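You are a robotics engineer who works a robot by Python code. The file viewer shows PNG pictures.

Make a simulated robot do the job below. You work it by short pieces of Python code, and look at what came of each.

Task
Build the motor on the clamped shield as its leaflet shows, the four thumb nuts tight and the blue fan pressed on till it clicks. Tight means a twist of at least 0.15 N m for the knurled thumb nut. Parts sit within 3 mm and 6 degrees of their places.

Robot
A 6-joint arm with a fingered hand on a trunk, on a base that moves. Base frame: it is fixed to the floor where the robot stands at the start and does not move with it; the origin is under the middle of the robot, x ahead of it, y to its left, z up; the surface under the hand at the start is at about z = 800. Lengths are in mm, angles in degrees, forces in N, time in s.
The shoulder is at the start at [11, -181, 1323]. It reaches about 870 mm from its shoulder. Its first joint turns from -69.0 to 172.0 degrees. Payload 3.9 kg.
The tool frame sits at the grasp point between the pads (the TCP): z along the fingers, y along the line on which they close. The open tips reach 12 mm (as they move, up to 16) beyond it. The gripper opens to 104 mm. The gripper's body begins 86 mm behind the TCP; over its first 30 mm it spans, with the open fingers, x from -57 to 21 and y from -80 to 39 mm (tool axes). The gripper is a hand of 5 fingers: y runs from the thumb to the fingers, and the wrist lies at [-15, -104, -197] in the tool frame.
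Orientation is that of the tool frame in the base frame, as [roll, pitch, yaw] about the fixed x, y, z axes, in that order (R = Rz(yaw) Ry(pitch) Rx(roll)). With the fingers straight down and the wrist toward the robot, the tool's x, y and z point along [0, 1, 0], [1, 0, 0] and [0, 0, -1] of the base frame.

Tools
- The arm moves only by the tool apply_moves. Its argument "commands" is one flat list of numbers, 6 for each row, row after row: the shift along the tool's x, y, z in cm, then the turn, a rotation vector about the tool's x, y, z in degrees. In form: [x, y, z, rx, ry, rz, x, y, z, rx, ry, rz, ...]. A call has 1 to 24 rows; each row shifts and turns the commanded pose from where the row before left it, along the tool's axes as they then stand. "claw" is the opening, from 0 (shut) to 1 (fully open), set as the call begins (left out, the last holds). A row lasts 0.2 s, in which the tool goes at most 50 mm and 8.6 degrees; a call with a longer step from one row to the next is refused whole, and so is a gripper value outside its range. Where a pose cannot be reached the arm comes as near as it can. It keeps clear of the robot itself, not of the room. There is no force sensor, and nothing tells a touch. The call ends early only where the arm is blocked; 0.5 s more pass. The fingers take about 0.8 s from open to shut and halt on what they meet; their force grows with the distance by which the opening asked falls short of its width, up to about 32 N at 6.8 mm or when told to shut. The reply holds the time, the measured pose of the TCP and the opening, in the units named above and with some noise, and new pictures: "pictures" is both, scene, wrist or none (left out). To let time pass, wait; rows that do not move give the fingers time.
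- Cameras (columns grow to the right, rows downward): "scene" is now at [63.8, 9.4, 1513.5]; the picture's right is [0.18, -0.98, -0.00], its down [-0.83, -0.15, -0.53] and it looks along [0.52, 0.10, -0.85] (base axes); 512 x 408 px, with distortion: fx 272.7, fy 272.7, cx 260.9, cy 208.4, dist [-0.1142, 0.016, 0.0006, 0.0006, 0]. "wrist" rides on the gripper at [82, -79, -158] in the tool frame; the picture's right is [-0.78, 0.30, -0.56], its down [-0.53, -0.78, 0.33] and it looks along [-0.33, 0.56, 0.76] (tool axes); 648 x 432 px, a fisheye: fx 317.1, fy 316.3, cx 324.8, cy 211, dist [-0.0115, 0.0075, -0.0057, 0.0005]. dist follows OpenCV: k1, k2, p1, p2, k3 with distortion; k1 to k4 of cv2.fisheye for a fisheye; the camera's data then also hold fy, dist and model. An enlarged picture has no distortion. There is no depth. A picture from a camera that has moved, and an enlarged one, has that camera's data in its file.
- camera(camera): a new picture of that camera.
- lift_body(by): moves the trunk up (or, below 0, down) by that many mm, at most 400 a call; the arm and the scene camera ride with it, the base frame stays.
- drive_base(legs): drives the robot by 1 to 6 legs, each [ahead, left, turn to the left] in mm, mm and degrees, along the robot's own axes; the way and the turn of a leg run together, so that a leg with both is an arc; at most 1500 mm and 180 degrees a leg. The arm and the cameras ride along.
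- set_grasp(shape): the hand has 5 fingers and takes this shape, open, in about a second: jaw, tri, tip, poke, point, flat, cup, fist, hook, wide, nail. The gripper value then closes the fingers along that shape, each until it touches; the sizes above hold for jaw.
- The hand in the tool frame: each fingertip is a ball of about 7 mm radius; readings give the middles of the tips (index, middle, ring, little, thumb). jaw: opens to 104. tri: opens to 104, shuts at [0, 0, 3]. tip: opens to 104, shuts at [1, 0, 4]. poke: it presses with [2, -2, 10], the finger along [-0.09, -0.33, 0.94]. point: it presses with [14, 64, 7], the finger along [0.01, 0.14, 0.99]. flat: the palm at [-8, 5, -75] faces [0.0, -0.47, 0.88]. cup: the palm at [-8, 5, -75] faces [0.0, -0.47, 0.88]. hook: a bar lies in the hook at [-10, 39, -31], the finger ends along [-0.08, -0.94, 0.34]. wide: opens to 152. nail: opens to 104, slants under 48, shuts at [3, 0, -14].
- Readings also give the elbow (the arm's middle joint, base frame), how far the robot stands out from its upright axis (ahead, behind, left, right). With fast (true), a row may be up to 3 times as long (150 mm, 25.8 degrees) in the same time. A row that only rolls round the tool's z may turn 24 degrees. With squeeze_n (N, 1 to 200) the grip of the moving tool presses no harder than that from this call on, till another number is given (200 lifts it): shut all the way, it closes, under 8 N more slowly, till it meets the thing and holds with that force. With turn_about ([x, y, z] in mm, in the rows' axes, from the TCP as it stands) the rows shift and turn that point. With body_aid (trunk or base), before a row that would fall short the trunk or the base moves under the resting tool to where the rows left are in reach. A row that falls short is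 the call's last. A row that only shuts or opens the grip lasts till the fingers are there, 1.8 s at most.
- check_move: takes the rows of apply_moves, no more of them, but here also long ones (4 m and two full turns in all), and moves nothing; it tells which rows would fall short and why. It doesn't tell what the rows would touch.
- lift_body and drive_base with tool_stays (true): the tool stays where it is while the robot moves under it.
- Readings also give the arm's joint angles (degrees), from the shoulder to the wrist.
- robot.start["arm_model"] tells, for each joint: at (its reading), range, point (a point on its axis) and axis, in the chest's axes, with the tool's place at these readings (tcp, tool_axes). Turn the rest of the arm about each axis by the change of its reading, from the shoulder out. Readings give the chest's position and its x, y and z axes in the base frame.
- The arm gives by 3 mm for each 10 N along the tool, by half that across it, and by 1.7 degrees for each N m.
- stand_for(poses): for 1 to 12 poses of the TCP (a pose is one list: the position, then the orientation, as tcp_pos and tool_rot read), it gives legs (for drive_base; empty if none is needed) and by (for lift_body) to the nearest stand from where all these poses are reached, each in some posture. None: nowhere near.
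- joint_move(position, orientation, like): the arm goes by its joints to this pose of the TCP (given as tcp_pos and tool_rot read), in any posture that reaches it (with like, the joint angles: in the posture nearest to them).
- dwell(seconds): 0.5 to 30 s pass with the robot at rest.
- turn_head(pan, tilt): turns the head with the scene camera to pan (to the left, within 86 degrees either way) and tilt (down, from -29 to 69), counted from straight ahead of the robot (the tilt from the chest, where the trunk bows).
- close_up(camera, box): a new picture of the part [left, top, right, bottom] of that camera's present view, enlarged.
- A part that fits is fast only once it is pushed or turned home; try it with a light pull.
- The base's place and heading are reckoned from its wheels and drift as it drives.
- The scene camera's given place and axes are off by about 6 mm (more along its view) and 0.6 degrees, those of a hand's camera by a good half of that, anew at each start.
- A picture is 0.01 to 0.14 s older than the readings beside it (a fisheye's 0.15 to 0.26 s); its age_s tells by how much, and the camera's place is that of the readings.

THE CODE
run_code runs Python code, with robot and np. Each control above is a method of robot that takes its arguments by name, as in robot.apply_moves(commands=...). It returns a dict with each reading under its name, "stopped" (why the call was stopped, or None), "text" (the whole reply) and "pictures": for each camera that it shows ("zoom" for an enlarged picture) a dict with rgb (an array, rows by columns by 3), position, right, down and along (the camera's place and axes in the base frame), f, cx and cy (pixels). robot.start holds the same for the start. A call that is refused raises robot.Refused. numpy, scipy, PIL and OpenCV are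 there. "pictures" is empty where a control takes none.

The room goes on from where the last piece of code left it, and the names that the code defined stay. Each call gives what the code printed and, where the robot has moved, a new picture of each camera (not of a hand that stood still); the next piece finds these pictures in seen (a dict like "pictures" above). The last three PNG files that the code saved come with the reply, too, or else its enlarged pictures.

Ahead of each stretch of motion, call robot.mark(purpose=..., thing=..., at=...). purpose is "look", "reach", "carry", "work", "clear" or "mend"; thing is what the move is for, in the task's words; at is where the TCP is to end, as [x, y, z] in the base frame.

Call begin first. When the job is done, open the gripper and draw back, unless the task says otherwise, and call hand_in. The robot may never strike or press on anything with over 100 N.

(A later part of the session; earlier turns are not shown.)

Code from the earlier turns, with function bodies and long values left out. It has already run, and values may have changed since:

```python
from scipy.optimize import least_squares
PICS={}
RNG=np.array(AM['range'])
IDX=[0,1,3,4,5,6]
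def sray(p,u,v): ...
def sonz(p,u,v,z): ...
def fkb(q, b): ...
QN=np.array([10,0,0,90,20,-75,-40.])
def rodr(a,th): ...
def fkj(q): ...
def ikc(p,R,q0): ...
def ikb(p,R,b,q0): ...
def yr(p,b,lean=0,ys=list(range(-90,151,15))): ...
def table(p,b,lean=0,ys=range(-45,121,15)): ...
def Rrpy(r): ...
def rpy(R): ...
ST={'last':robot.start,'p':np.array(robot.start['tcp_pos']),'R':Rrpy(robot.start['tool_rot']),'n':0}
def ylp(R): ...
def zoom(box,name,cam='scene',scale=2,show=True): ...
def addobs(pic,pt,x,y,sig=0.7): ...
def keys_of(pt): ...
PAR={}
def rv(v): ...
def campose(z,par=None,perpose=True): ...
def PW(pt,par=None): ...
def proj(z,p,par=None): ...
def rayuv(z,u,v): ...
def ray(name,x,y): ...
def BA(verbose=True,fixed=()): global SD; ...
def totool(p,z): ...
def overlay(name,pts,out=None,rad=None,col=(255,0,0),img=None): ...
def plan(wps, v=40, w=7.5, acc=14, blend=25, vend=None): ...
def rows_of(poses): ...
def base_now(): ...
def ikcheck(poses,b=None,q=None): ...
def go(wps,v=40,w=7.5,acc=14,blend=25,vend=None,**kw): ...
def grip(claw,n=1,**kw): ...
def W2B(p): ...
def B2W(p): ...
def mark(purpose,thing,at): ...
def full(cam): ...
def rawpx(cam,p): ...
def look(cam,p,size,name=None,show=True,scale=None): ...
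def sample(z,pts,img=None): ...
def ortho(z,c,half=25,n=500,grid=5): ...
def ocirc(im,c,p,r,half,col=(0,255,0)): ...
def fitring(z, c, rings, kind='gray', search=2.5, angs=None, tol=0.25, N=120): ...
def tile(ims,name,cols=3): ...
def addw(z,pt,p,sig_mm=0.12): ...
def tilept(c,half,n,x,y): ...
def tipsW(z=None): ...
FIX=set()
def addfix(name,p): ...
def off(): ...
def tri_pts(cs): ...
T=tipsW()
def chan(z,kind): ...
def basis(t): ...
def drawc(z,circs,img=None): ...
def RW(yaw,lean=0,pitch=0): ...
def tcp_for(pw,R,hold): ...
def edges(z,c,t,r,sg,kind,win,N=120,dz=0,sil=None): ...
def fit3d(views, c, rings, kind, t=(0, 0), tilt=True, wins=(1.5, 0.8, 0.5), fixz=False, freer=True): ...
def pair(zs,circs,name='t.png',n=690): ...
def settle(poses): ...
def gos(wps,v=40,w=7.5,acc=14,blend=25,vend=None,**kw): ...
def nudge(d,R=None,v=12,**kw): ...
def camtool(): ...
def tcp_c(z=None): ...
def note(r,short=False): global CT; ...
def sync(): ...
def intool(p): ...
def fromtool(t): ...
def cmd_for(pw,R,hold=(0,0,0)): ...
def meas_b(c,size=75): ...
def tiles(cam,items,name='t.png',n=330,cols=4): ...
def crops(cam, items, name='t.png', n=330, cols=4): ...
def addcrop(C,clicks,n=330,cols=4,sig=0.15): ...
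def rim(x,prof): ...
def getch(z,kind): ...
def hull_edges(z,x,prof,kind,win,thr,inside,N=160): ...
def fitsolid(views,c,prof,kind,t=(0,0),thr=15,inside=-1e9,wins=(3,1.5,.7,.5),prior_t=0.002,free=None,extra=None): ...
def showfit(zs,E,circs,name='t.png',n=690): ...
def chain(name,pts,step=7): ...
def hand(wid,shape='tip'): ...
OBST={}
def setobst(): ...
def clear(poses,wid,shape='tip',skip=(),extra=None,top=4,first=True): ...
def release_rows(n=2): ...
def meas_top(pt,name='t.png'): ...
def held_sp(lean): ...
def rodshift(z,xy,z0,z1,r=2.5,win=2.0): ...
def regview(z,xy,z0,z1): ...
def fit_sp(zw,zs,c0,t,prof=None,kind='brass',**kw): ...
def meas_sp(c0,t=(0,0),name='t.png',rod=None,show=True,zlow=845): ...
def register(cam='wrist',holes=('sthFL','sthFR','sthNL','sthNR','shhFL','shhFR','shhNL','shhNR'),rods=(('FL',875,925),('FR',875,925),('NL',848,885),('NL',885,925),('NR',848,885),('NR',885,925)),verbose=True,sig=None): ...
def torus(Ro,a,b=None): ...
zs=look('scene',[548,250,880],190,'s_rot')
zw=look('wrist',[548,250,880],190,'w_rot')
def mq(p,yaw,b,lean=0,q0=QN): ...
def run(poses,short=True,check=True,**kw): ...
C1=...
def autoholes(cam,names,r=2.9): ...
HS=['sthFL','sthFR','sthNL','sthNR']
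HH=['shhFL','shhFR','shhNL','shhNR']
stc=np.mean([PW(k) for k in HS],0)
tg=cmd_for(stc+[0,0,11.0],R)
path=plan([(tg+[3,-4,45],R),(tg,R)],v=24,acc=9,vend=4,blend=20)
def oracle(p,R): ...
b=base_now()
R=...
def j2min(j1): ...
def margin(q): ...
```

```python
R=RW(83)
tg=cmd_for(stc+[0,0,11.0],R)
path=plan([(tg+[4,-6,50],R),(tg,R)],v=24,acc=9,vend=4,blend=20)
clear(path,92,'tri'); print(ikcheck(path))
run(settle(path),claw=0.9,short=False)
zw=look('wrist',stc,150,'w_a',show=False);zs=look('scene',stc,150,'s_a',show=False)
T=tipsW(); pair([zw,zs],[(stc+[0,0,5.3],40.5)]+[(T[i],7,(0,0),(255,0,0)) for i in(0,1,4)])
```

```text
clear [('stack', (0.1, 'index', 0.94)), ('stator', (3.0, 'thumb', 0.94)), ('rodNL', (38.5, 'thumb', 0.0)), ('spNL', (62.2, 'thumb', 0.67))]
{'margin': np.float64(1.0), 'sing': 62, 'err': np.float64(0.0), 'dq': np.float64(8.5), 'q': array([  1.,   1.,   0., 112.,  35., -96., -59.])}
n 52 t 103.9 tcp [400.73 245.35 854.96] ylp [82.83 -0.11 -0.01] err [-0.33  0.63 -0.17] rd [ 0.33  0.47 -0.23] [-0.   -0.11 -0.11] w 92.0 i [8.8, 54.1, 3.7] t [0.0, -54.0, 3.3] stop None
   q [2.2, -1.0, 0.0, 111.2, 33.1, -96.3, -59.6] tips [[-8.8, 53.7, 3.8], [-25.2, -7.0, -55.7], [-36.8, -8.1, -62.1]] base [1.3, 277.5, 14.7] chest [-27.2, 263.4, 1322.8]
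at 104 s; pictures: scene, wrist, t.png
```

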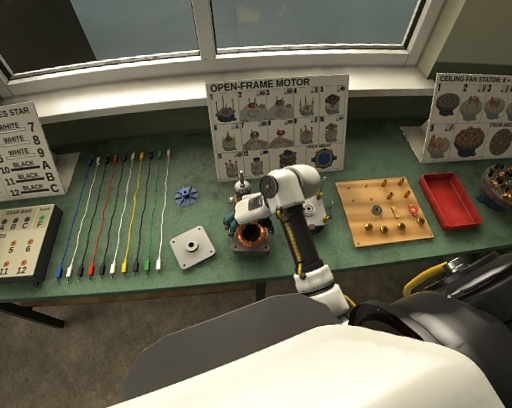

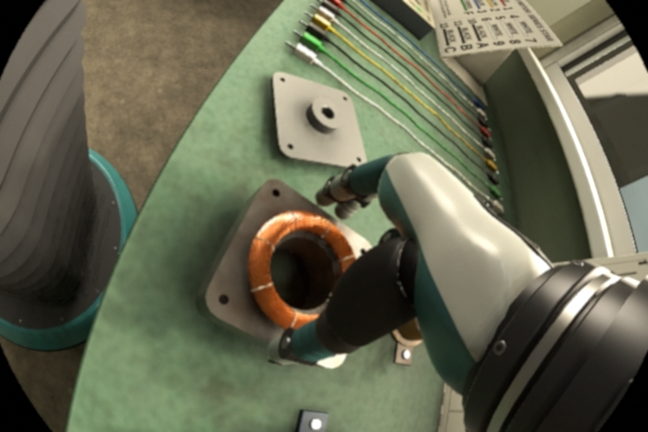

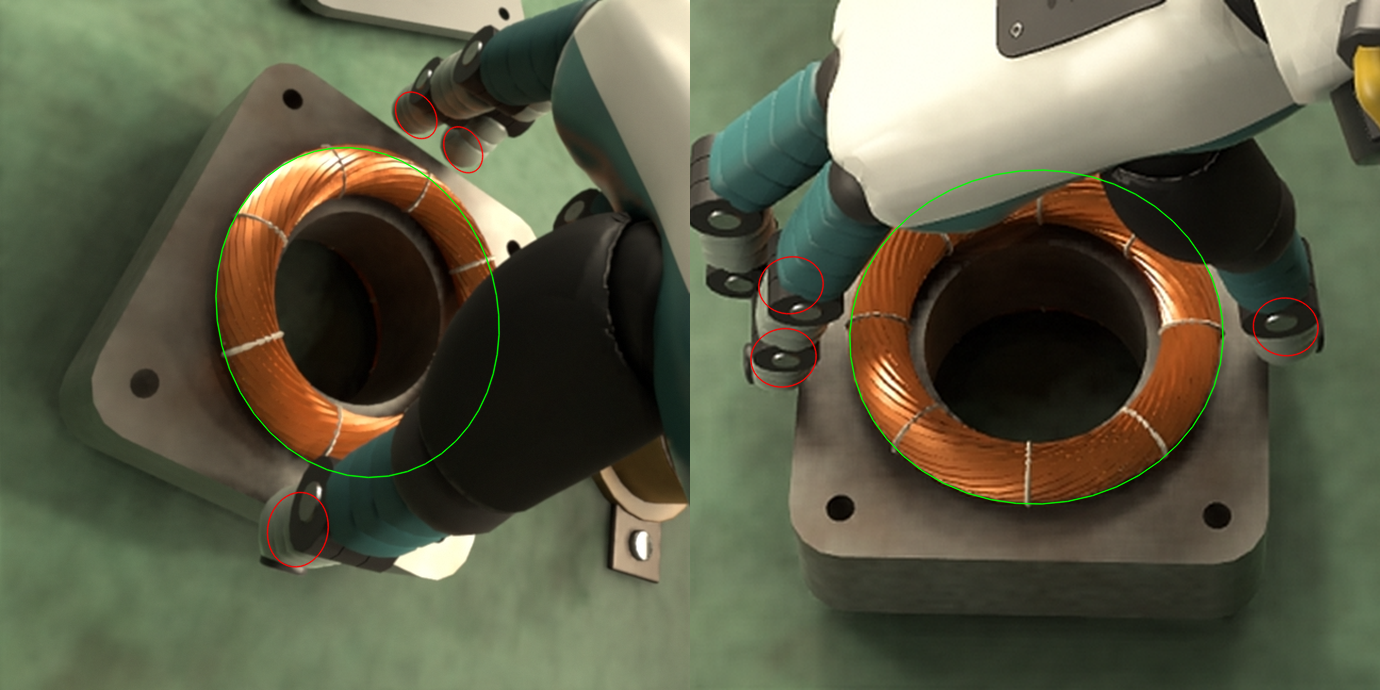

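```python
p0=ST['p'];R=ST['R']
run([(p0+[0.3,-0.2,-0.8],R),(p0+[0.3,-0.2,-2.3],R)],claw=0.85,check=False)
grip(0,squeeze_n=200,short=False)
mark('carry','stator',[458,75,908])
p0=ST['p']
run(settle([(p0+[0.3,0,4],R),(p0+[1,0,10],R),(p0+[2,-0.5,16],R)]),check=False,short=False)
def meas_sq(c,yaw,z_top,cams=('wrist','scene'),r=2.9,size=130,name='t.png',t=(0,0),verbose=True):
    # pose of a square part from its four corner holes
    L=np.array([[40,40,0],[40,-40,0],[-40,40,0],[-40,-40,0.]]); M=[]
    x0=np.r_[c[:2],z_top,t,yaw]
    pts=lambda x:x[:3]+L@(basis(x[3:5])@rv([0,0,x[5]])).T
    for cam in cams:
        for i,p in enumerate(pts(x0)):
            z=look(cam,p,40 if cam=='wrist' else 80,show=False)
            if z is None: continue
            try: cc,rs,q=fitring(z,p,[(r,1)],'log',search=4.5)
            except Exception: continue
            ok=q>0.6 and abs(rs[0]-r)<.45
            if verbose: print('  ',cam,i,cc-p,rs,round(q,2),ok)
            if ok: M.append((z,i,proj(z,cc)))
    def f(x):
        P4=pts(x); out=[]
        for z,i,u in M:
            o,Rc=campose(z); out+=list((proj(z,P4[i])-u)/(z['f']/((P4[i]-o)@Rc[:,2]))/0.12)
        return np.r_[out,(x-x0)/[10,10,10,5,5,10]]
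    s=least_squares(f,x0,loss='soft_l1'); x=s.x; sd=np.sqrt(np.diag(np.linalg.inv(s.jac.T@s.jac)))
    print('square',x,'sd',sd,'res',np.abs(s.fun[:-6]).max().round(1),'tool',intool(x[:3]))
    zw=look('wrist',x[:3],size+20,show=False);zs=look('scene',x[:3],size+20,show=False)
    pair([zw,zs],[(p,r,x[3:5]) for p in pts(x)],name); return x,pts(x)
x,P4=meas_sq(stc+[2,0,0],-7.85,stc[2]+12)
```

```text
n 53 t 104.9 tcp [401.53 244.83 852.51] ylp [82.79 -0.19 -0.1 ] err [ 0.16  0.31 -0.32] rd [ 0.13  0.87 -0.03] [ 0.08 -0.2  -0.15] w 84.5 i [8.6, 47.6, 5.7] t [-0.2, -47.5, 4.4] stop None
n 54 t 105.8 tcp [401.49 244.83 853.37] ylp [82.63 -0.2  -0.19] err [0.12 0.31 0.54] rd [0.53 0.57 1.57] [ 0.17 -0.22 -0.31] w 76.5 i [9.5, 43.8, 4.6] t [1.7, -42.9, 3.0] stop None
   q [2.0, -0.8, 0.0, 111.0, 33.3, -95.9, -59.6] tips [[-9.2, 42.8, 3.5], [-25.1, -5.1, -65.5], [-37.5, -6.4, -69.9]] base [1.3, 277.4, 14.7] chest [-27.7, 262.2, 1323.7]
n 55 t 107.1 tcp [403.95 243.35 869.18] ylp [82.8  -0.01  0.05] err [ 0.58 -0.68  0.35] rd [-0.37 -0.13  0.67] [-0.05 -0.   -0.14] w 74.2 i [7.4, 45.4, 4.2] t [1.7, -42.0, 4.1] stop None
   q [3.0, -0.7, 0.0, 113.2, 33.5, -98.7, -57.9] tips [[-10.1, 44.8, 3.7], [-25.1, -5.1, -65.5], [-37.5, -6.4, -69.9]] base [1.3, 277.5, 14.7] chest [-24.9, 262.4, 1323.2]
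   wrist 0 [2.77 2.45 0.  ] [2.87] 1.0 True
   wrist 1 [2.   0.73 0.  ] [2.61] 0.33 False
   wrist 2 [2.55 3.35 0.  ] [3.02] 1.0 True
   wrist 3 [3.32 1.16 0.  ] [3.08] 1.0 True
   scene 0 [-3.2   1.41  0.  ] [3.19] 0.38 False
   scene 1 [5.07 1.24 0.  ] [2.62] 0.53 False
   scene 2 [2.94 1.21 0.  ] [2.89] 1.0 True
   scene 3 [4.05 0.56 0.  ] [2.88] 1.0 True
square [405.58 245.3  858.03   0.03   1.44  -7.29] sd [0.26 0.14 0.59 0.63 0.21 0.22] res 3.5 tool [-0.35  3.2  11.15]
at 107 s; pictures: scene, wrist, t.png
```

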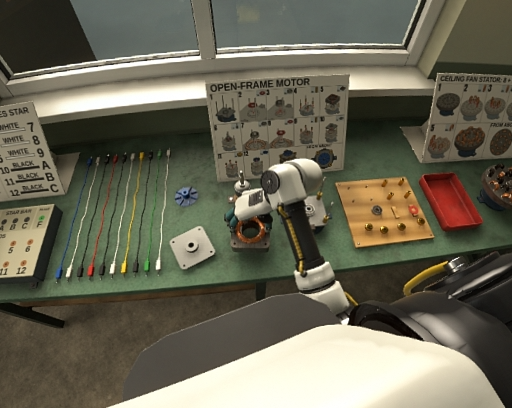

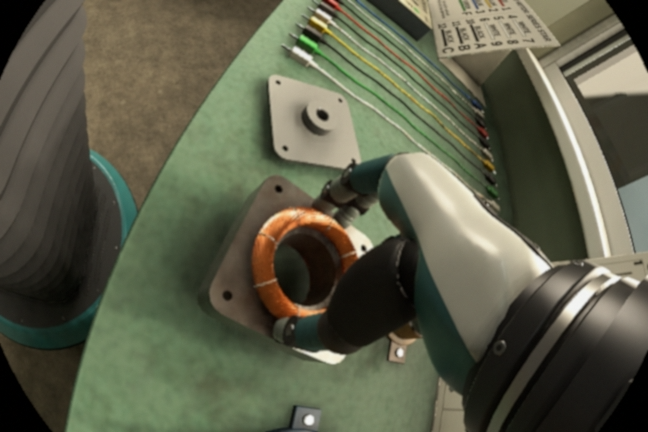

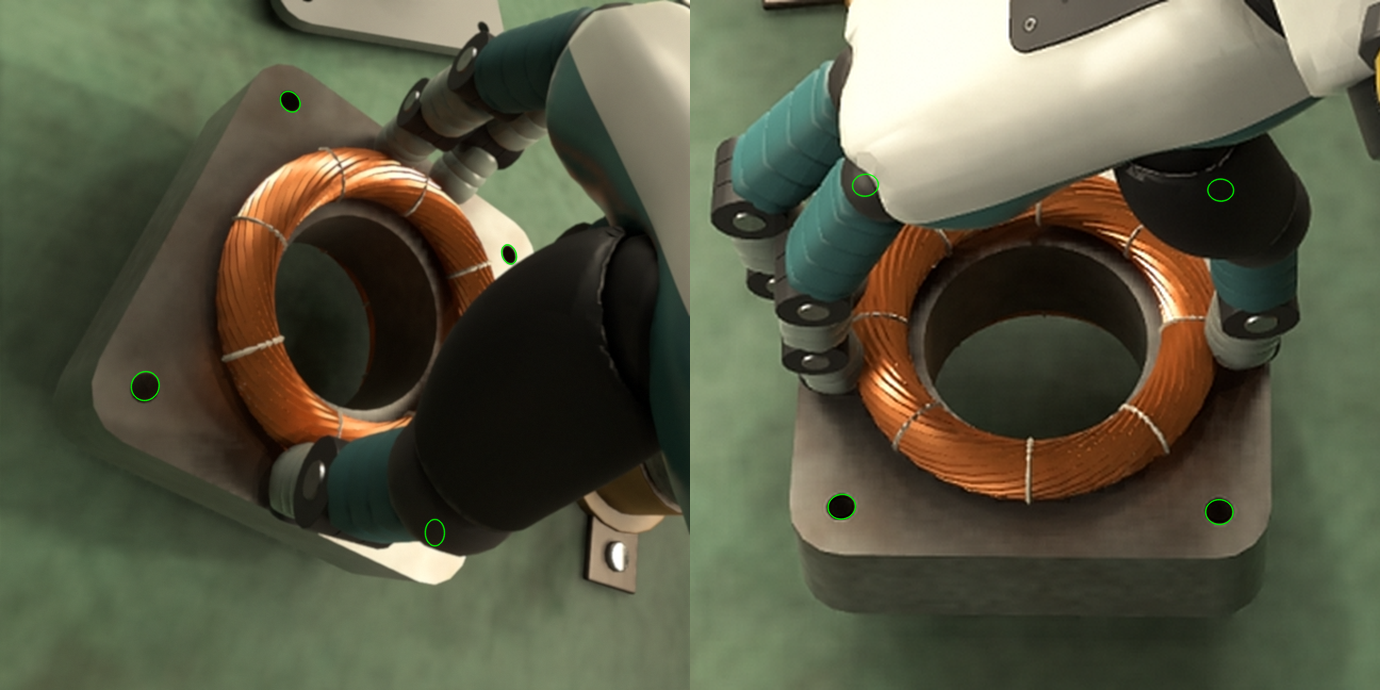

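```python
for k in('stator','stack'): OBST.pop(k,None)
RODS=np.array([PW('rod%s_top'%k) for k in('FL','FR','NL','NR')]); AC=RODS.mean(0)
L4=np.array([[40,40,0],[40,-40,0],[-40,40,0],[-40,-40,0.]]); d=RODS-AC; AY=np.degrees(np.arctan2((L4[:,0]*d[:,1]-L4[:,1]*d[:,0]).sum(),(L4*d).sum())); print(AC,AY,d)
HOLD=np.array([-0.3,2.2,11.0]); R=RW(82.9+7.3+AY)
held=np.array([[x_,y_,z_,8] for x_ in np.linspace(-42,42,7) for y_ in np.linspace(-40,44,7) for z_ in(19,33)]+[[34*np.cos(a),2+34*np.sin(a),46,6.5] for a in np.linspace(0,6.28,30)])
path=plan([(cmd_for([410,244,885],RW(84),HOLD),RW(84)),(cmd_for([440,228,965],RW(82),HOLD),RW(82)),(cmd_for([456,185,996],RW(83),HOLD),RW(83)),(cmd_for([AC[0],AC[1],996],R,HOLD),R),(cmd_for([AC[0],AC[1],976],R,HOLD),R)],v=26,acc=6,blend=[15,25,25,9,0],vend=5)
print(ikcheck(path))
if clear(path,76,'tri',extra=held,top=6)>2: run(settle(path),short=False)
```

```text
[458.06  75.45 939.68] 0.05387932495998929 [[ 39.97  40.09   0.  ]
 [ 40.07 -40.01   0.  ]
 [-40.05  40.01   0.  ]
 [-40.   -40.09   0.  ]]
{'margin': np.float64(2.3), 'sing': 52, 'err': np.float64(0.0), 'dq': np.float64(7.3), 'q': array([  7.,  52.,   0., 112.,  87., -88., -52.])}
clear [('rodFL', (6.3, 'held', 0.98)), ('rodFR', (6.3, 'held', 0.98)), ('rodNL', (6.3, 'held', 0.98)), ('rodNR', (6.3, 'held', 0.98)), ('shaft', (47.5, 'held', 0.43)), ('rotor', (57.5, 'held', 0.18))]
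n 56 t 111.4 tcp [457.26  74.65 986.55] ylp [90.1  -0.01  0.17] err [ 0.24  0.79 -1.15] rd [-0.02 -0.16  0.1 ] [-0.17 -0.01 -0.1 ] w 74.0 i [8.9, 44.4, 4.3] t [1.7, -42.0, 4.1] stop None
   q [8.7, 48.9, 0.0, 113.6, 83.9, -90.7, -49.9] tips [[-9.2, 45.6, 4.0], [-25.1, -5.1, -65.5], [-37.5, -6.4, -69.9]] base [1.3, 277.5, 14.7] chest [-24.9, 261.1, 1322.8]
at 111 s; pictures: scene, wrist
```

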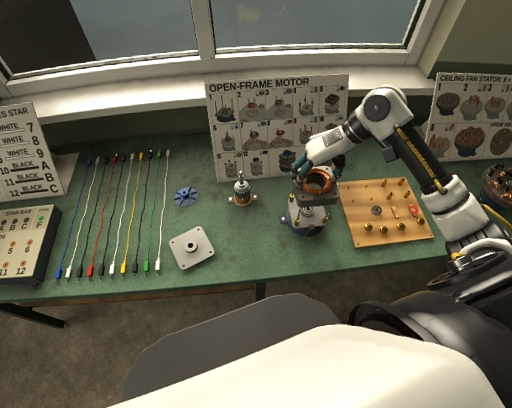

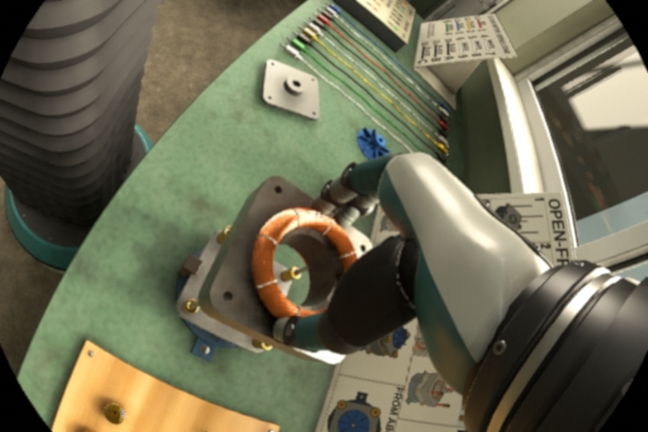

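```python
def register(cam='wrist',holes=(),rods=(),rings=(),verbose=True,sig=None,pts=()):
    key='p:%s:%d'%(cam,ST['n']); PAR[key]=np.zeros(6); M=[]
    for h,rg,kind in [(h,[(2.9,1)],'log') for h in holes]+list(rings):
        p=PW(h) if isinstance(h,str) else np.asarray(h,float); z=look(cam,p,max(40,rg[-1][0]*3.5) if cam=='wrist' else 80,show=False)
        if z is None: continue
        try: c,rs,q=fitring(z,p,rg,kind,search=3)
        except Exception: continue
        ok=q>0.6 and abs(rs[0]-rg[0][0])<.45
        if verbose: print('  ',h,c-p,rs,round(q,2),ok)
        if ok: M.append(('pt',z,p,proj(z,c),0.3))
    for k,z0,z1 in rods:
        xy=PW('rod%s_top'%k)[:2]; p=np.r_[xy,(z0+z1)/2]; z=look(cam,p,60 if cam=='wrist' else 85,show=False)
        if z is None: continue
        r=rodshift(z,xy,z0,z1,win=2.4)
        if r is None: continue
        ok=r[2]>3.5 and abs(r[0])<2.35
        if verbose: print('  ',k,z0,round(r[0],2),round(r[2],1),ok)
        if ok: M.append(('line',z,p,proj(z,p+r[0]*r[1]),0.15))
    M+=list(pts)
    sg=np.array(sig or ([.8,.8,.8,.15,.15,.15] if cam=='wrist' else [.5,.5,.3,.05,.05,.05]))
    def f(d):
        PAR[key]=d; out=[]
        for kind,z,p,u,s in M:
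            o,R=campose(z); k=z['f']/((p-o)@R[:,2]); e=(proj(z,p)-u)/k/s
            if kind=='line': a=proj(z,p+[0,0,1])-proj(z,p); a/=np.linalg.norm(a); out.append(e[0]*a[1]-e[1]*a[0])
            else: out+=list(e)
        return np.r_[out,d/sg]
    s=least_squares(f,np.zeros(6),loss='soft_l1',x_scale=sg); PAR[key]=s.x; print('reg',cam,s.x,'res',s.fun[:-6]); return s.x
ALLR=[(k,872,905) for k in('FL','FR','NL','NR')]
register('wrist',HH,ALLR)
register('scene',HH,ALLR+[(k,905,935) for k in('NL','NR')],[('brg2',[(9,-1),(13.5,1)],'gray')])
x,P4=meas_sq(fromtool(HOLD),0,fromtool(HOLD)[2],t=(0,1))
n=basis(x[3:5])[:,2]; print(P4-30*n-RODS)
zs=look('scene',AC+[0,0,0],170,show=False); zw=look('wrist',AC+[0,0,-20],170,show=False)
pair([zw,zs],[(p,2.9,x[3:5]) for p in P4]+[(p-[0,0,h],2.5,(0,0),(255,0,0)) for p in RODS for h in(1,30,60)],'t2.png')
```

```text
shhFL [0.28 1.43 0.  ] [2.66] 1.0 True
   shhFR [0.22 1.44 0.  ] [2.71] 1.0 True
   shhNL [0.14 1.48 0.  ] [2.74] 1.0 True
   shhNR [0.08 1.49 0.  ] [2.77] 1.0 True
   FL 872 -1.1 5.0 True
   FR 872 -1.4 2.8 False
   NL 872 -0.45 2.4 False
   NR 872 -1.15 22.7 True
reg wrist [ 0.28 -1.31  0.04 -0.02  0.02  0.07] res [-0.11 -0.2  -0.22 -0.12  0.14  0.03  0.    0.08 -0.37  0.07]
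   shhFL [0.15 0.06 0.  ] [2.87] 1.0 True
   shhFR [0.1  0.05 0.  ] [2.86] 1.0 True
   shhNL [0.2  0.12 0.  ] [2.86] 1.0 True
   shhNR [0.13 0.02 0.  ] [2.82] 1.0 True
   brg2 [0.02 0.   0.  ] [ 8.97 13.58] 1.0 True
   FL 872 0.05 4.5 True
   FR 872 0.4 1.8 False
   NL 872 -0.15 43.6 True
   NR 872 -0.1 11.7 True
   NL 905 -0.05 16.6 True
   NR 905 -0.25 24.3 True
reg scene [-0.11 -0.06  0.01 -0.    0.    0.01] res [ 0.02 -0.03 -0.   -0.17  0.18  0.12 -0.13 -0.04 -0.25 -0.18  0.85 -0.4   0.01  0.26 -1.03]
   wrist 0 [-0.54 -1.02  0.  ] [2.82] 1.0 True
   wrist 1 [-0.72 -0.83  0.  ] [3.33] 0.42 False
   wrist 2 [ 0.18 -0.95  0.  ] [2.98] 1.0 True
   wrist 3 [ 1.1  -0.98  0.  ] [3.02] 0.65 True
   scene 0 [ 3.54 -2.05  0.  ] [2.55] 0.35 False
   scene 1 [-0.05  0.63  0.  ] [2.75] 0.96 True
   scene 2 [-0.09 -0.39  0.  ] [2.87] 1.0 True
   scene 3 [ 0.92 -0.8   0.  ] [2.88] 1.0 True
square [459.34  75.3  974.63  -0.06   1.73   0.57] sd [0.11 0.09 0.16 0.18 0.15 0.08] res 2.2 tool [-1.02  1.8  11.91]
[[-0.02  0.13  3.72]
 [ 0.68  0.24  3.78]
 [ 0.04 -0.59  6.13]
 [ 0.79 -0.49  6.2 ]]
at 111 s; pictures: t.png, t2.png
```

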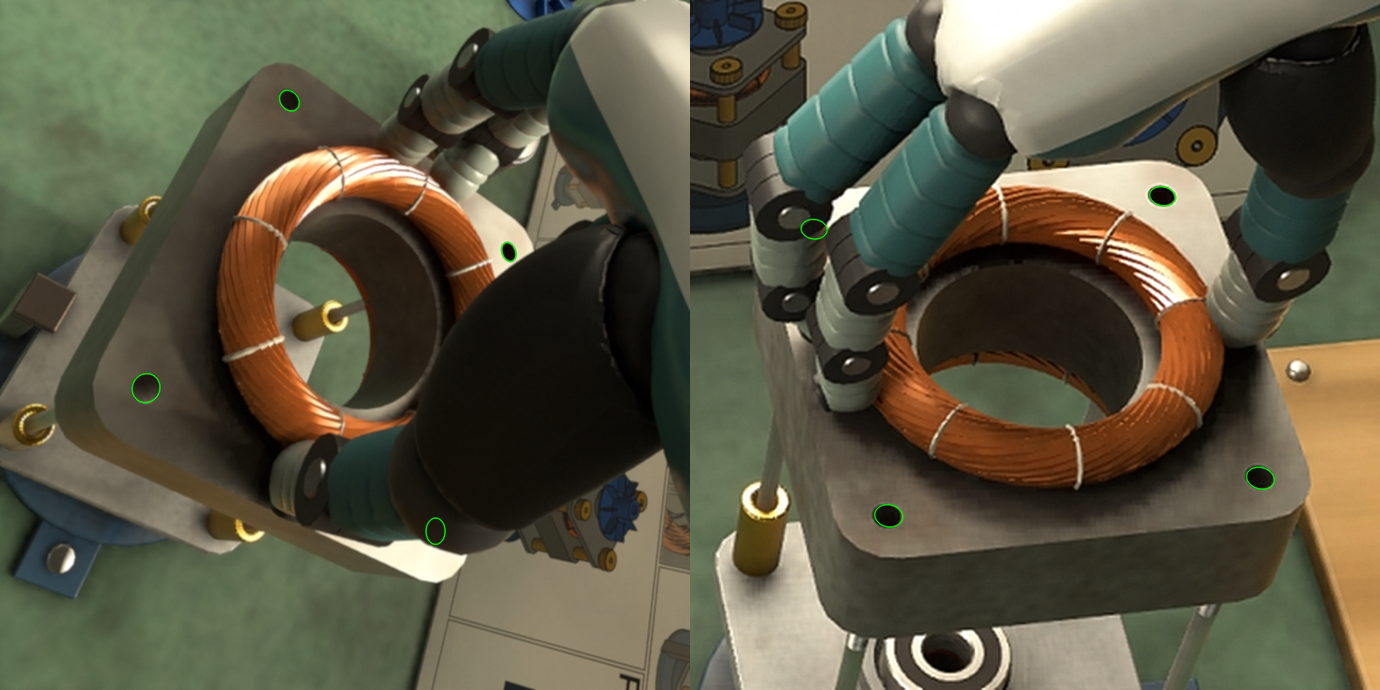

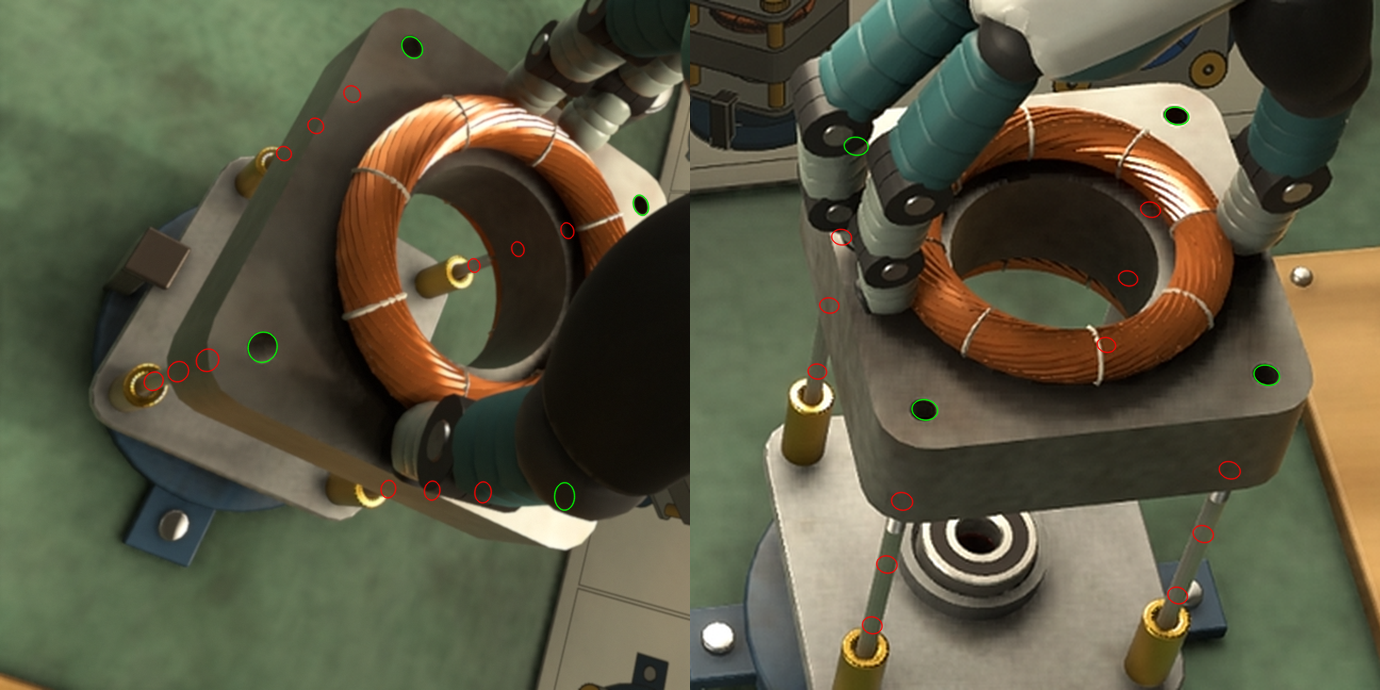

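```python
def corr_pose(pivotW,rotW,shiftW,base=None):
    p,R=(ST['p'],ST['R']) if base is None else base
    Q=rv(rotW); c=W2B(pivotW)-(ST['pm']-ST['p']); return c+Q@(p-c)+np.asarray(shiftW,float),Q@R
bc=x[:3]-30*n
p1,R1=corr_pose(bc,[-x[3],-x[4],AY-x[5]],[AC[0]-bc[0],AC[1]-bc[1],-1.5])
run([(p1,R1),(p1+[0,0,-2.5],R1),(p1+[0,0,-5.5],R1),(p1+[0,0,-8],R1),(p1+[0,0,-8.5],R1),(p1+[0,0,-8.5],R1)])
register('wrist',HH,ALLR,verbose=False)
register('scene',HH,ALLR+[(k,895,920) for k in('NL','NR')],[('brg2',[(9,-1),(13.5,1)],'gray')],verbose=False)
x,P4=meas_sq(AC,0,x[2]-10,verbose=False)
n=basis(x[3:5])[:,2]; print(P4-30*n-RODS)
```

```text
n 57 t 112.6 tcp [455.15  74.2  977.7 ] ylp [89.47 -1.78 -0.01] err [-0.22  0.2   0.02] rd [-1.27  0.5  -0.08] [-0.05 -0.05 -0.21] w 74.0 i [8.9, 44.4, 4.3] t [1.7, -42.0, 4.1] stop None
reg wrist [-0.18 -0.38  0.26  0.04  0.04  0.13] res [-0.25 -0.21 -0.09 -0.5  -0.14  0.18  0.23  0.01 -0.83  0.39]
reg scene [-0.11 -0.01  0.01 -0.    0.    0.01] res [ 0.05 -0.01  0.09 -0.21  0.24  0.15 -0.04 -0.09 -0.14 -0.13  2.73  0.19 -0.38 -0.15 -0.73]
square [457.24  75.89 965.87   0.23  -0.24   0.04] sd [0.11 0.07 0.17 0.18 0.16 0.07] res 2.8 tool [-0.64  2.81 11.85]
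[[-0.7   0.5  -3.48]
 [-0.74  0.61 -3.8 ]
 [-0.68  0.52 -3.82]
 [-0.67  0.62 -4.14]]
at 113 s; pictures: scene, wrist, t.png
```

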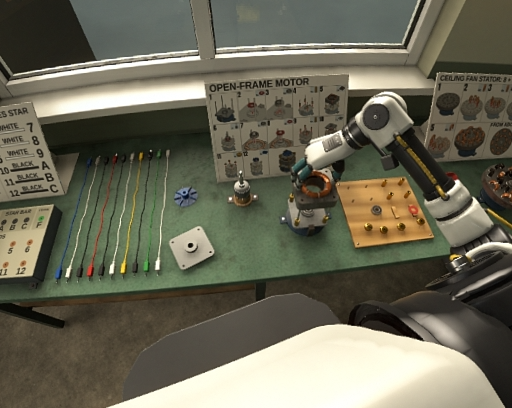

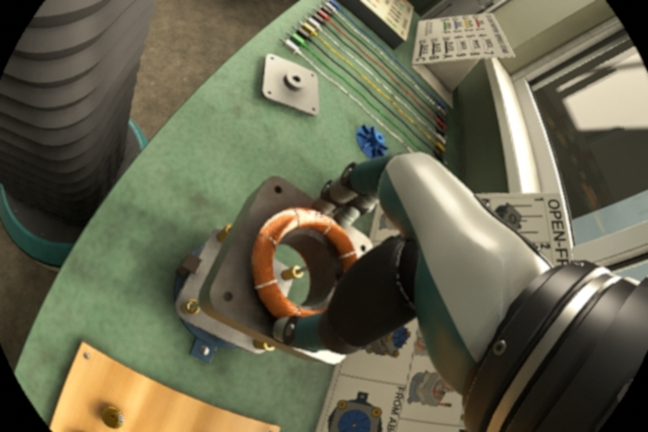

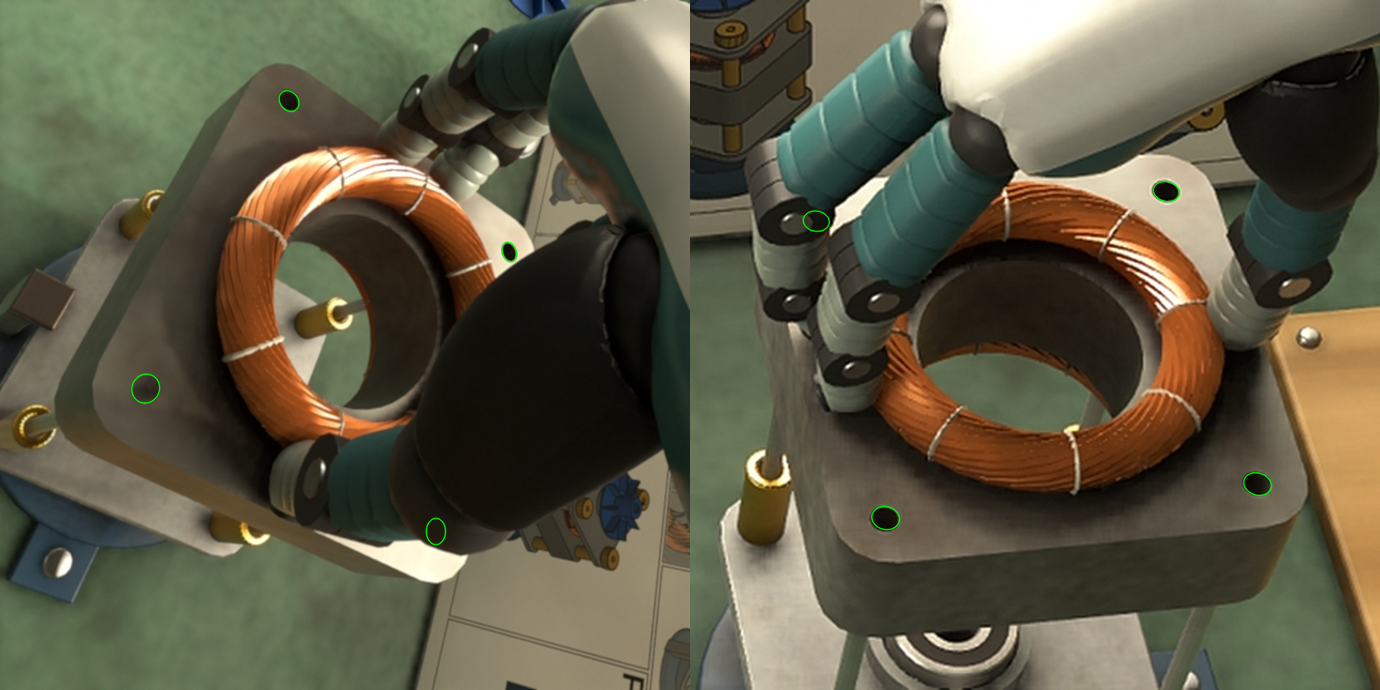

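```python
def lag(): return 0.5*((ST['pm']-ST['p'])[2]+ST['last']['tcp_pos'][2]-ST['p'][2])
for k,(d,dz) in enumerate([([0.5,-0.4],-22),([0,0],-24),([0,0],-22.5)]):
    go([(ST['p']+np.r_[d,dz],None)],v=10,acc=7,vend=6 if k<2 else 4)
    if lag()>2: print('lag',lag()); break
zs=look('scene',AC+[0,0,-45],170,show=False); zw=look('wrist',AC+[0,0,-35],170,show=False)
pair([zw,zs],[(np.r_[p[:2],897.2],2.9) for p in RODS])
```

```text
n 58 t 113.6 tcp [456.7   73.77 954.5 ] ylp [89.56 -1.62 -0.03] err [ 0.82  0.17 -1.17] rd [0.93 0.2  0.52] [-0.04  0.11 -0.12] w 74.0 i [8.9, 44.4, 4.3] t [1.7, -42.0, 4.1] stop None
n 59 t 114.7 tcp [455.24  74.13 931.32] ylp [89.5  -1.68  0.02] err [-0.64  0.53 -0.36] rd [-0.97  0.1  -0.78] [-0.09  0.04 -0.18] w 73.9 i [8.9, 44.4, 4.3] t [1.7, -42.0, 4.1] stop None
n 60 t 115.7 tcp [454.77  75.06 909.52] ylp [89.62 -1.57 -0.03] err [-1.11  1.46  0.35] rd [-0.57  0.2   0.02] [-0.03  0.15 -0.05] w 73.9 i [8.9, 44.4, 4.3] t [1.7, -42.0, 4.1] stop None
at 116 s; pictures: scene, wrist, t.png
```

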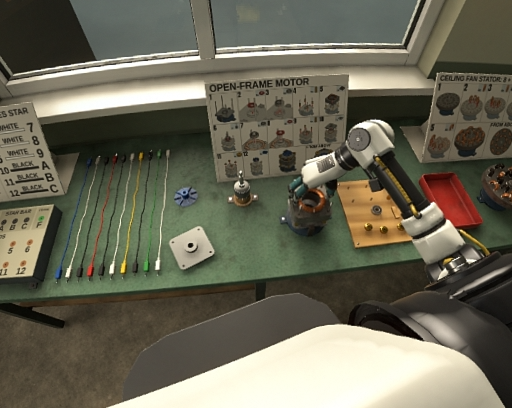

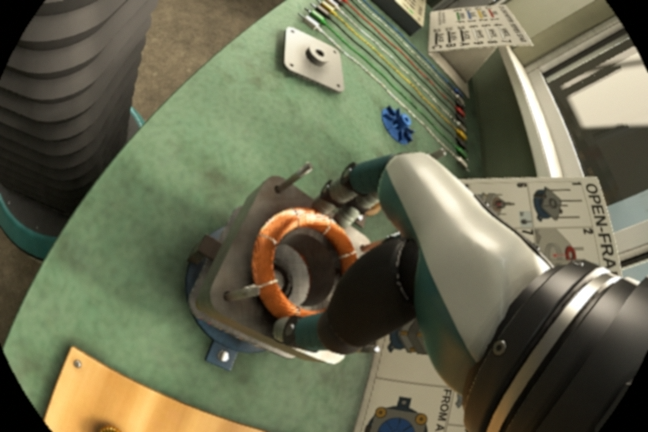

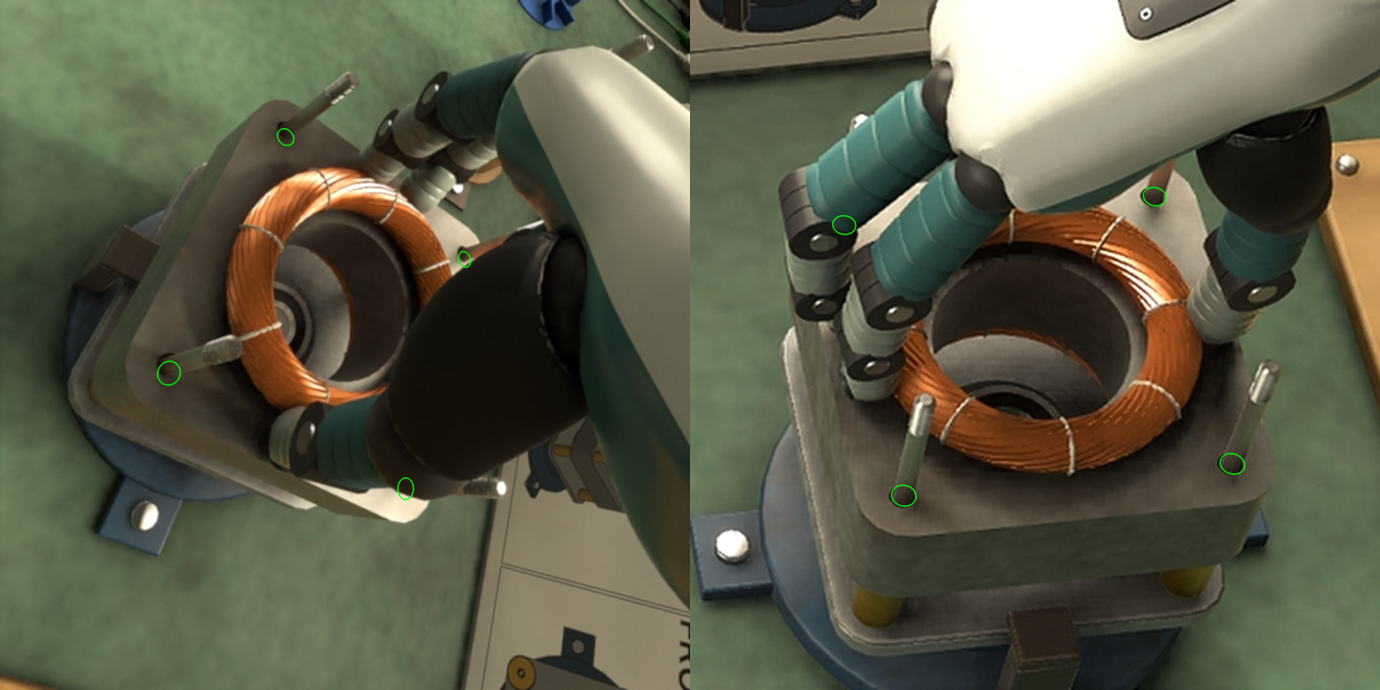

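```python
p0=ST['p'];R0_=ST['R']
OBST['stack']=(AC[0],AC[1],50,897.2);OBST['winding']=(AC[0],AC[1],40.5,908.7)
sh=PW('shaft'); ROT=np.array([sh[0],sh[1],906.0]); R=RW(75); PIN3=np.array([0,0,3.6])
mark('clear','stator',p0+[0,0,55])
run([(p0+[0,0,-.3],R0_)],claw=0.9,check=False)
run(plan([(p0+[0,0,52],R0_)],v=24,acc=10,vend=24))
mark('reach','rotor',cmd_for(ROT,R,PIN3))
path=plan([(cmd_for([490,140,972],R,PIN3),RW(84)),(cmd_for(ROT+[0,0,55],R,PIN3),R),(cmd_for(ROT+[0,0,0],R,PIN3),R)],v=36,acc=18,blend=[25,18,0],vend=5)
print(ikcheck(path))
if clear(path,32,'tri',top=5)>3: run(settle(path),claw=0.31,short=False)
zw=look('wrist',ROT,90,show=False);zs=look('scene',ROT,110,show=False)
T=tipsW(); pair([zw,zs],[(sh,3.5),(PW('step'),6),(PW('collar'),8),(PW('rtop'),22)]+[(T[i],7,(0,0),(255,0,0)) for i in(0,1,4)])
```

```text
n 61 t 117.5 tcp [456.19  73.39 907.85] ylp [89.57 -1.81 -0.08] err [ 0.32 -0.21 -1.03] rd [ 0.43 -0.2  -0.58] [ 0.01 -0.08 -0.11] w 93.8 i [8.6, 54.1, 4.2] t [0.7, -54.6, 3.5] stop None
n 62 t 118.6 tcp [454.36  74.11 961.17] ylp [89.52 -1.89 -0.01] err [-1.51  0.51 -0.  ] rd [-2.27  0.2   0.02] [-0.06 -0.16 -0.16] w 93.8 i [8.6, 54.1, 4.2] t [0.7, -54.6, 3.5] stop None
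{'margin': np.float64(12.4), 'sing': 62, 'err': np.float64(0.0), 'dq': np.float64(9.1), 'q': array([ 26.,   4.,   0.,  89.,  36., -93., -52.])}
clear [('shaft', (9.8, 'thumb', 0.91)), ('rodFL', (21.0, 'middle', 0.09)), ('rotor', (32.6, 'index', 0.98)), ('rodFR', (37.3, 'thumb', 0.0)), ('rodNL', (37.9, 'index', 0.0))]
n 63 t 121.7 tcp [549.21 255.36 910.28] ylp [75.08 -0.23  0.16] err [ 1.16 -1.02 -0.02] rd [ 1.25 -0.97 -0.1 ] [-0.21 -0.18  0.14] w 31.2 i [9.4, 23.4, 4.2] t [0.5, -23.2, 2.9] stop None
   q [26.8, 2.5, 0.0, 87.8, 33.9, -93.3, -52.8] tips [[-9.3, 22.7, 4.6], [-24.8, -7.2, -56.1], [-36.3, -7.2, -61.3]] base [1.3, 277.5, 14.7] chest [-26.3, 263.0, 1322.7]
at 122 s; pictures: scene, wrist, t.png
```

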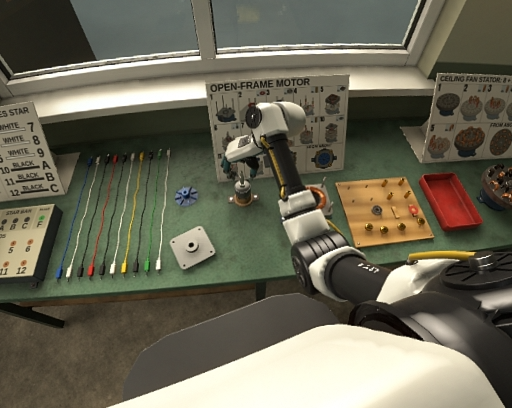

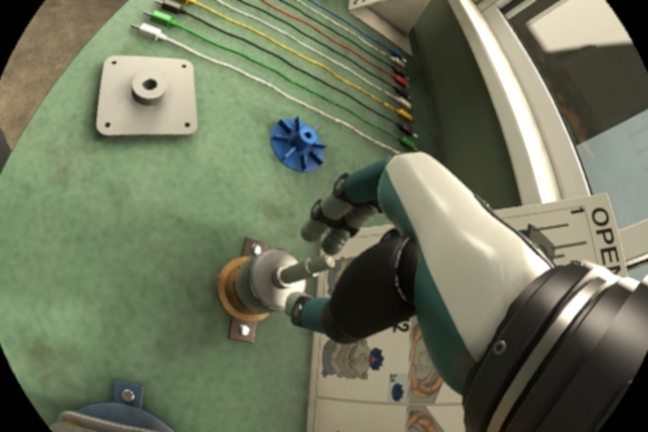

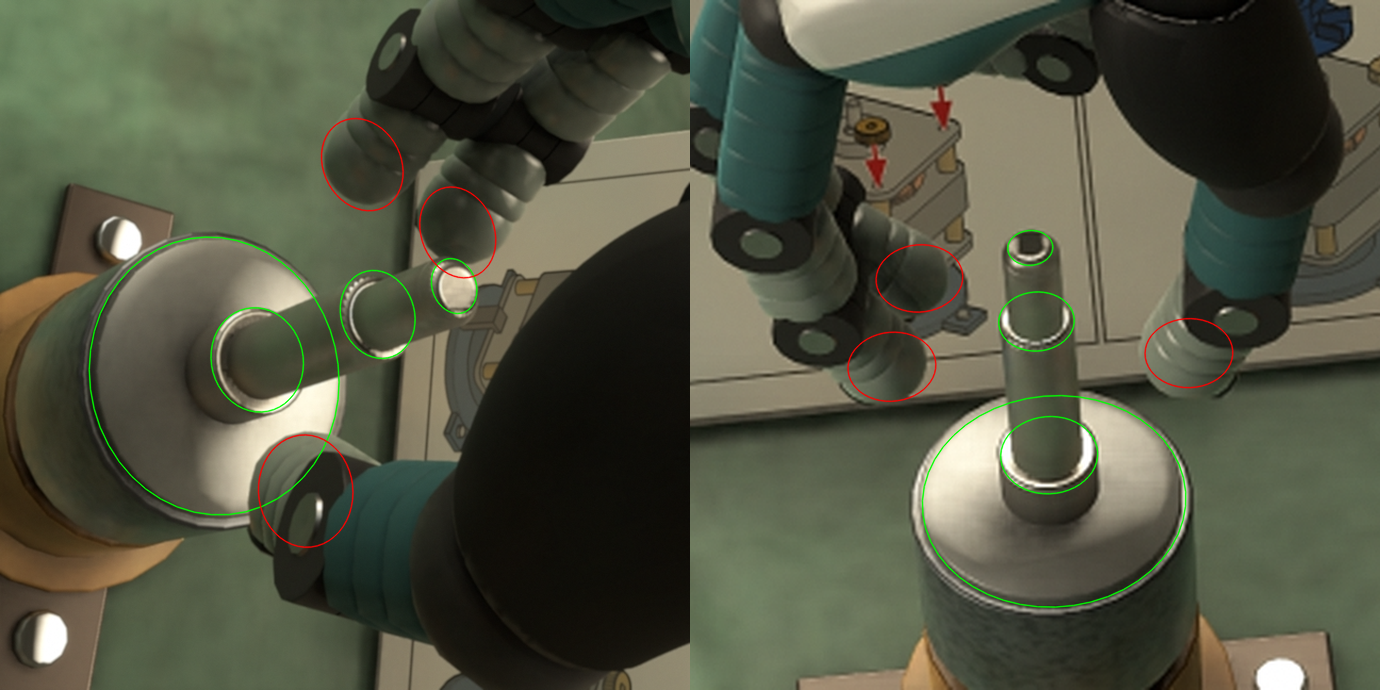

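```python
for k,z in PICS.items(): z['name']=k
zw0,zs0=zw,zs
print(fit3d([zs],np.r_[sh[:2],865.5],[(23.2,0,0,'far')],'brass',tilt=False,fixz=True))
run([(ST['p']+[-1.1,0.9,-0.5],ST['R'])],check=False)
grip(0,squeeze_n=20,short=False)
mark('carry','rotor',[AC[0],AC[1],943])
p0=ST['p'];R=ST['R']
gos([(p0+[0,0,50],R)],v=14,acc=4,vend=8,short=False)
c=np.r_[sh[:2],880+50]
zw=look('wrist',c-[0,0,20],140,'w_r1',scale=1.4);zs=look('scene',c-[0,0,15],150,'s_r1')
```

```text
(array([548.75, 255.75, 865.5 ]), array([-0.,  0.]), array([23.13]), 0.54)
n 64 t 122.2 tcp [545.9  257.04 909.77] ylp [75.02 -0.12  0.04] err [-1.05 -0.23 -0.03] rd [ 0.95 -0.37 -1.1 ] [-0.07 -0.11  0.08] w 31.2 i [9.4, 23.4, 4.2] t [0.5, -23.2, 2.9] stop None
n 65 t 123.8 tcp [546.14 257.33 909.75] ylp [75.03 -0.13  0.05] err [-0.81  0.06 -0.05] rd [ 1.25 -0.17 -1.1 ] [-0.08 -0.12  0.09] w 2.5 i [8.8, 4.5, 3.6] t [-0.3, -10.4, 3.1] stop None
   q [26.5, 2.4, 0.0, 88.1, 33.8, -93.4, -52.8] tips [[-7.8, 8.1, 3.6], [-25.4, -7.3, -56.5], [-36.5, -8.0, -62.8]] base [1.3, 277.5, 14.7] chest [-26.3, 263.0, 1322.7]
n 66 t 125.7 tcp [547.4  256.32 960.36] ylp [75.04 -0.27  0.02] err [ 0.44 -0.95  0.56] rd [-0.75  0.53 -0.5 ] [-0.09 -0.25  0.1 ] w 0.0 i [5.5, -1.4, 2.5] t [-1.5, 1.4, 0.8] stop None
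   q [29.0, 2.6, 0.0, 93.9, 34.6, -100.2, -48.2] tips [[-7.8, 2.7, 1.7], [-25.2, -4.1, -65.4], [-37.2, -5.2, -70.1]] base [1.3, 277.5, 14.7] chest [-26.2, 263.0, 1322.7]
at 126 s; pictures: scene, wrist, w_r1.png, s_r1.png
```

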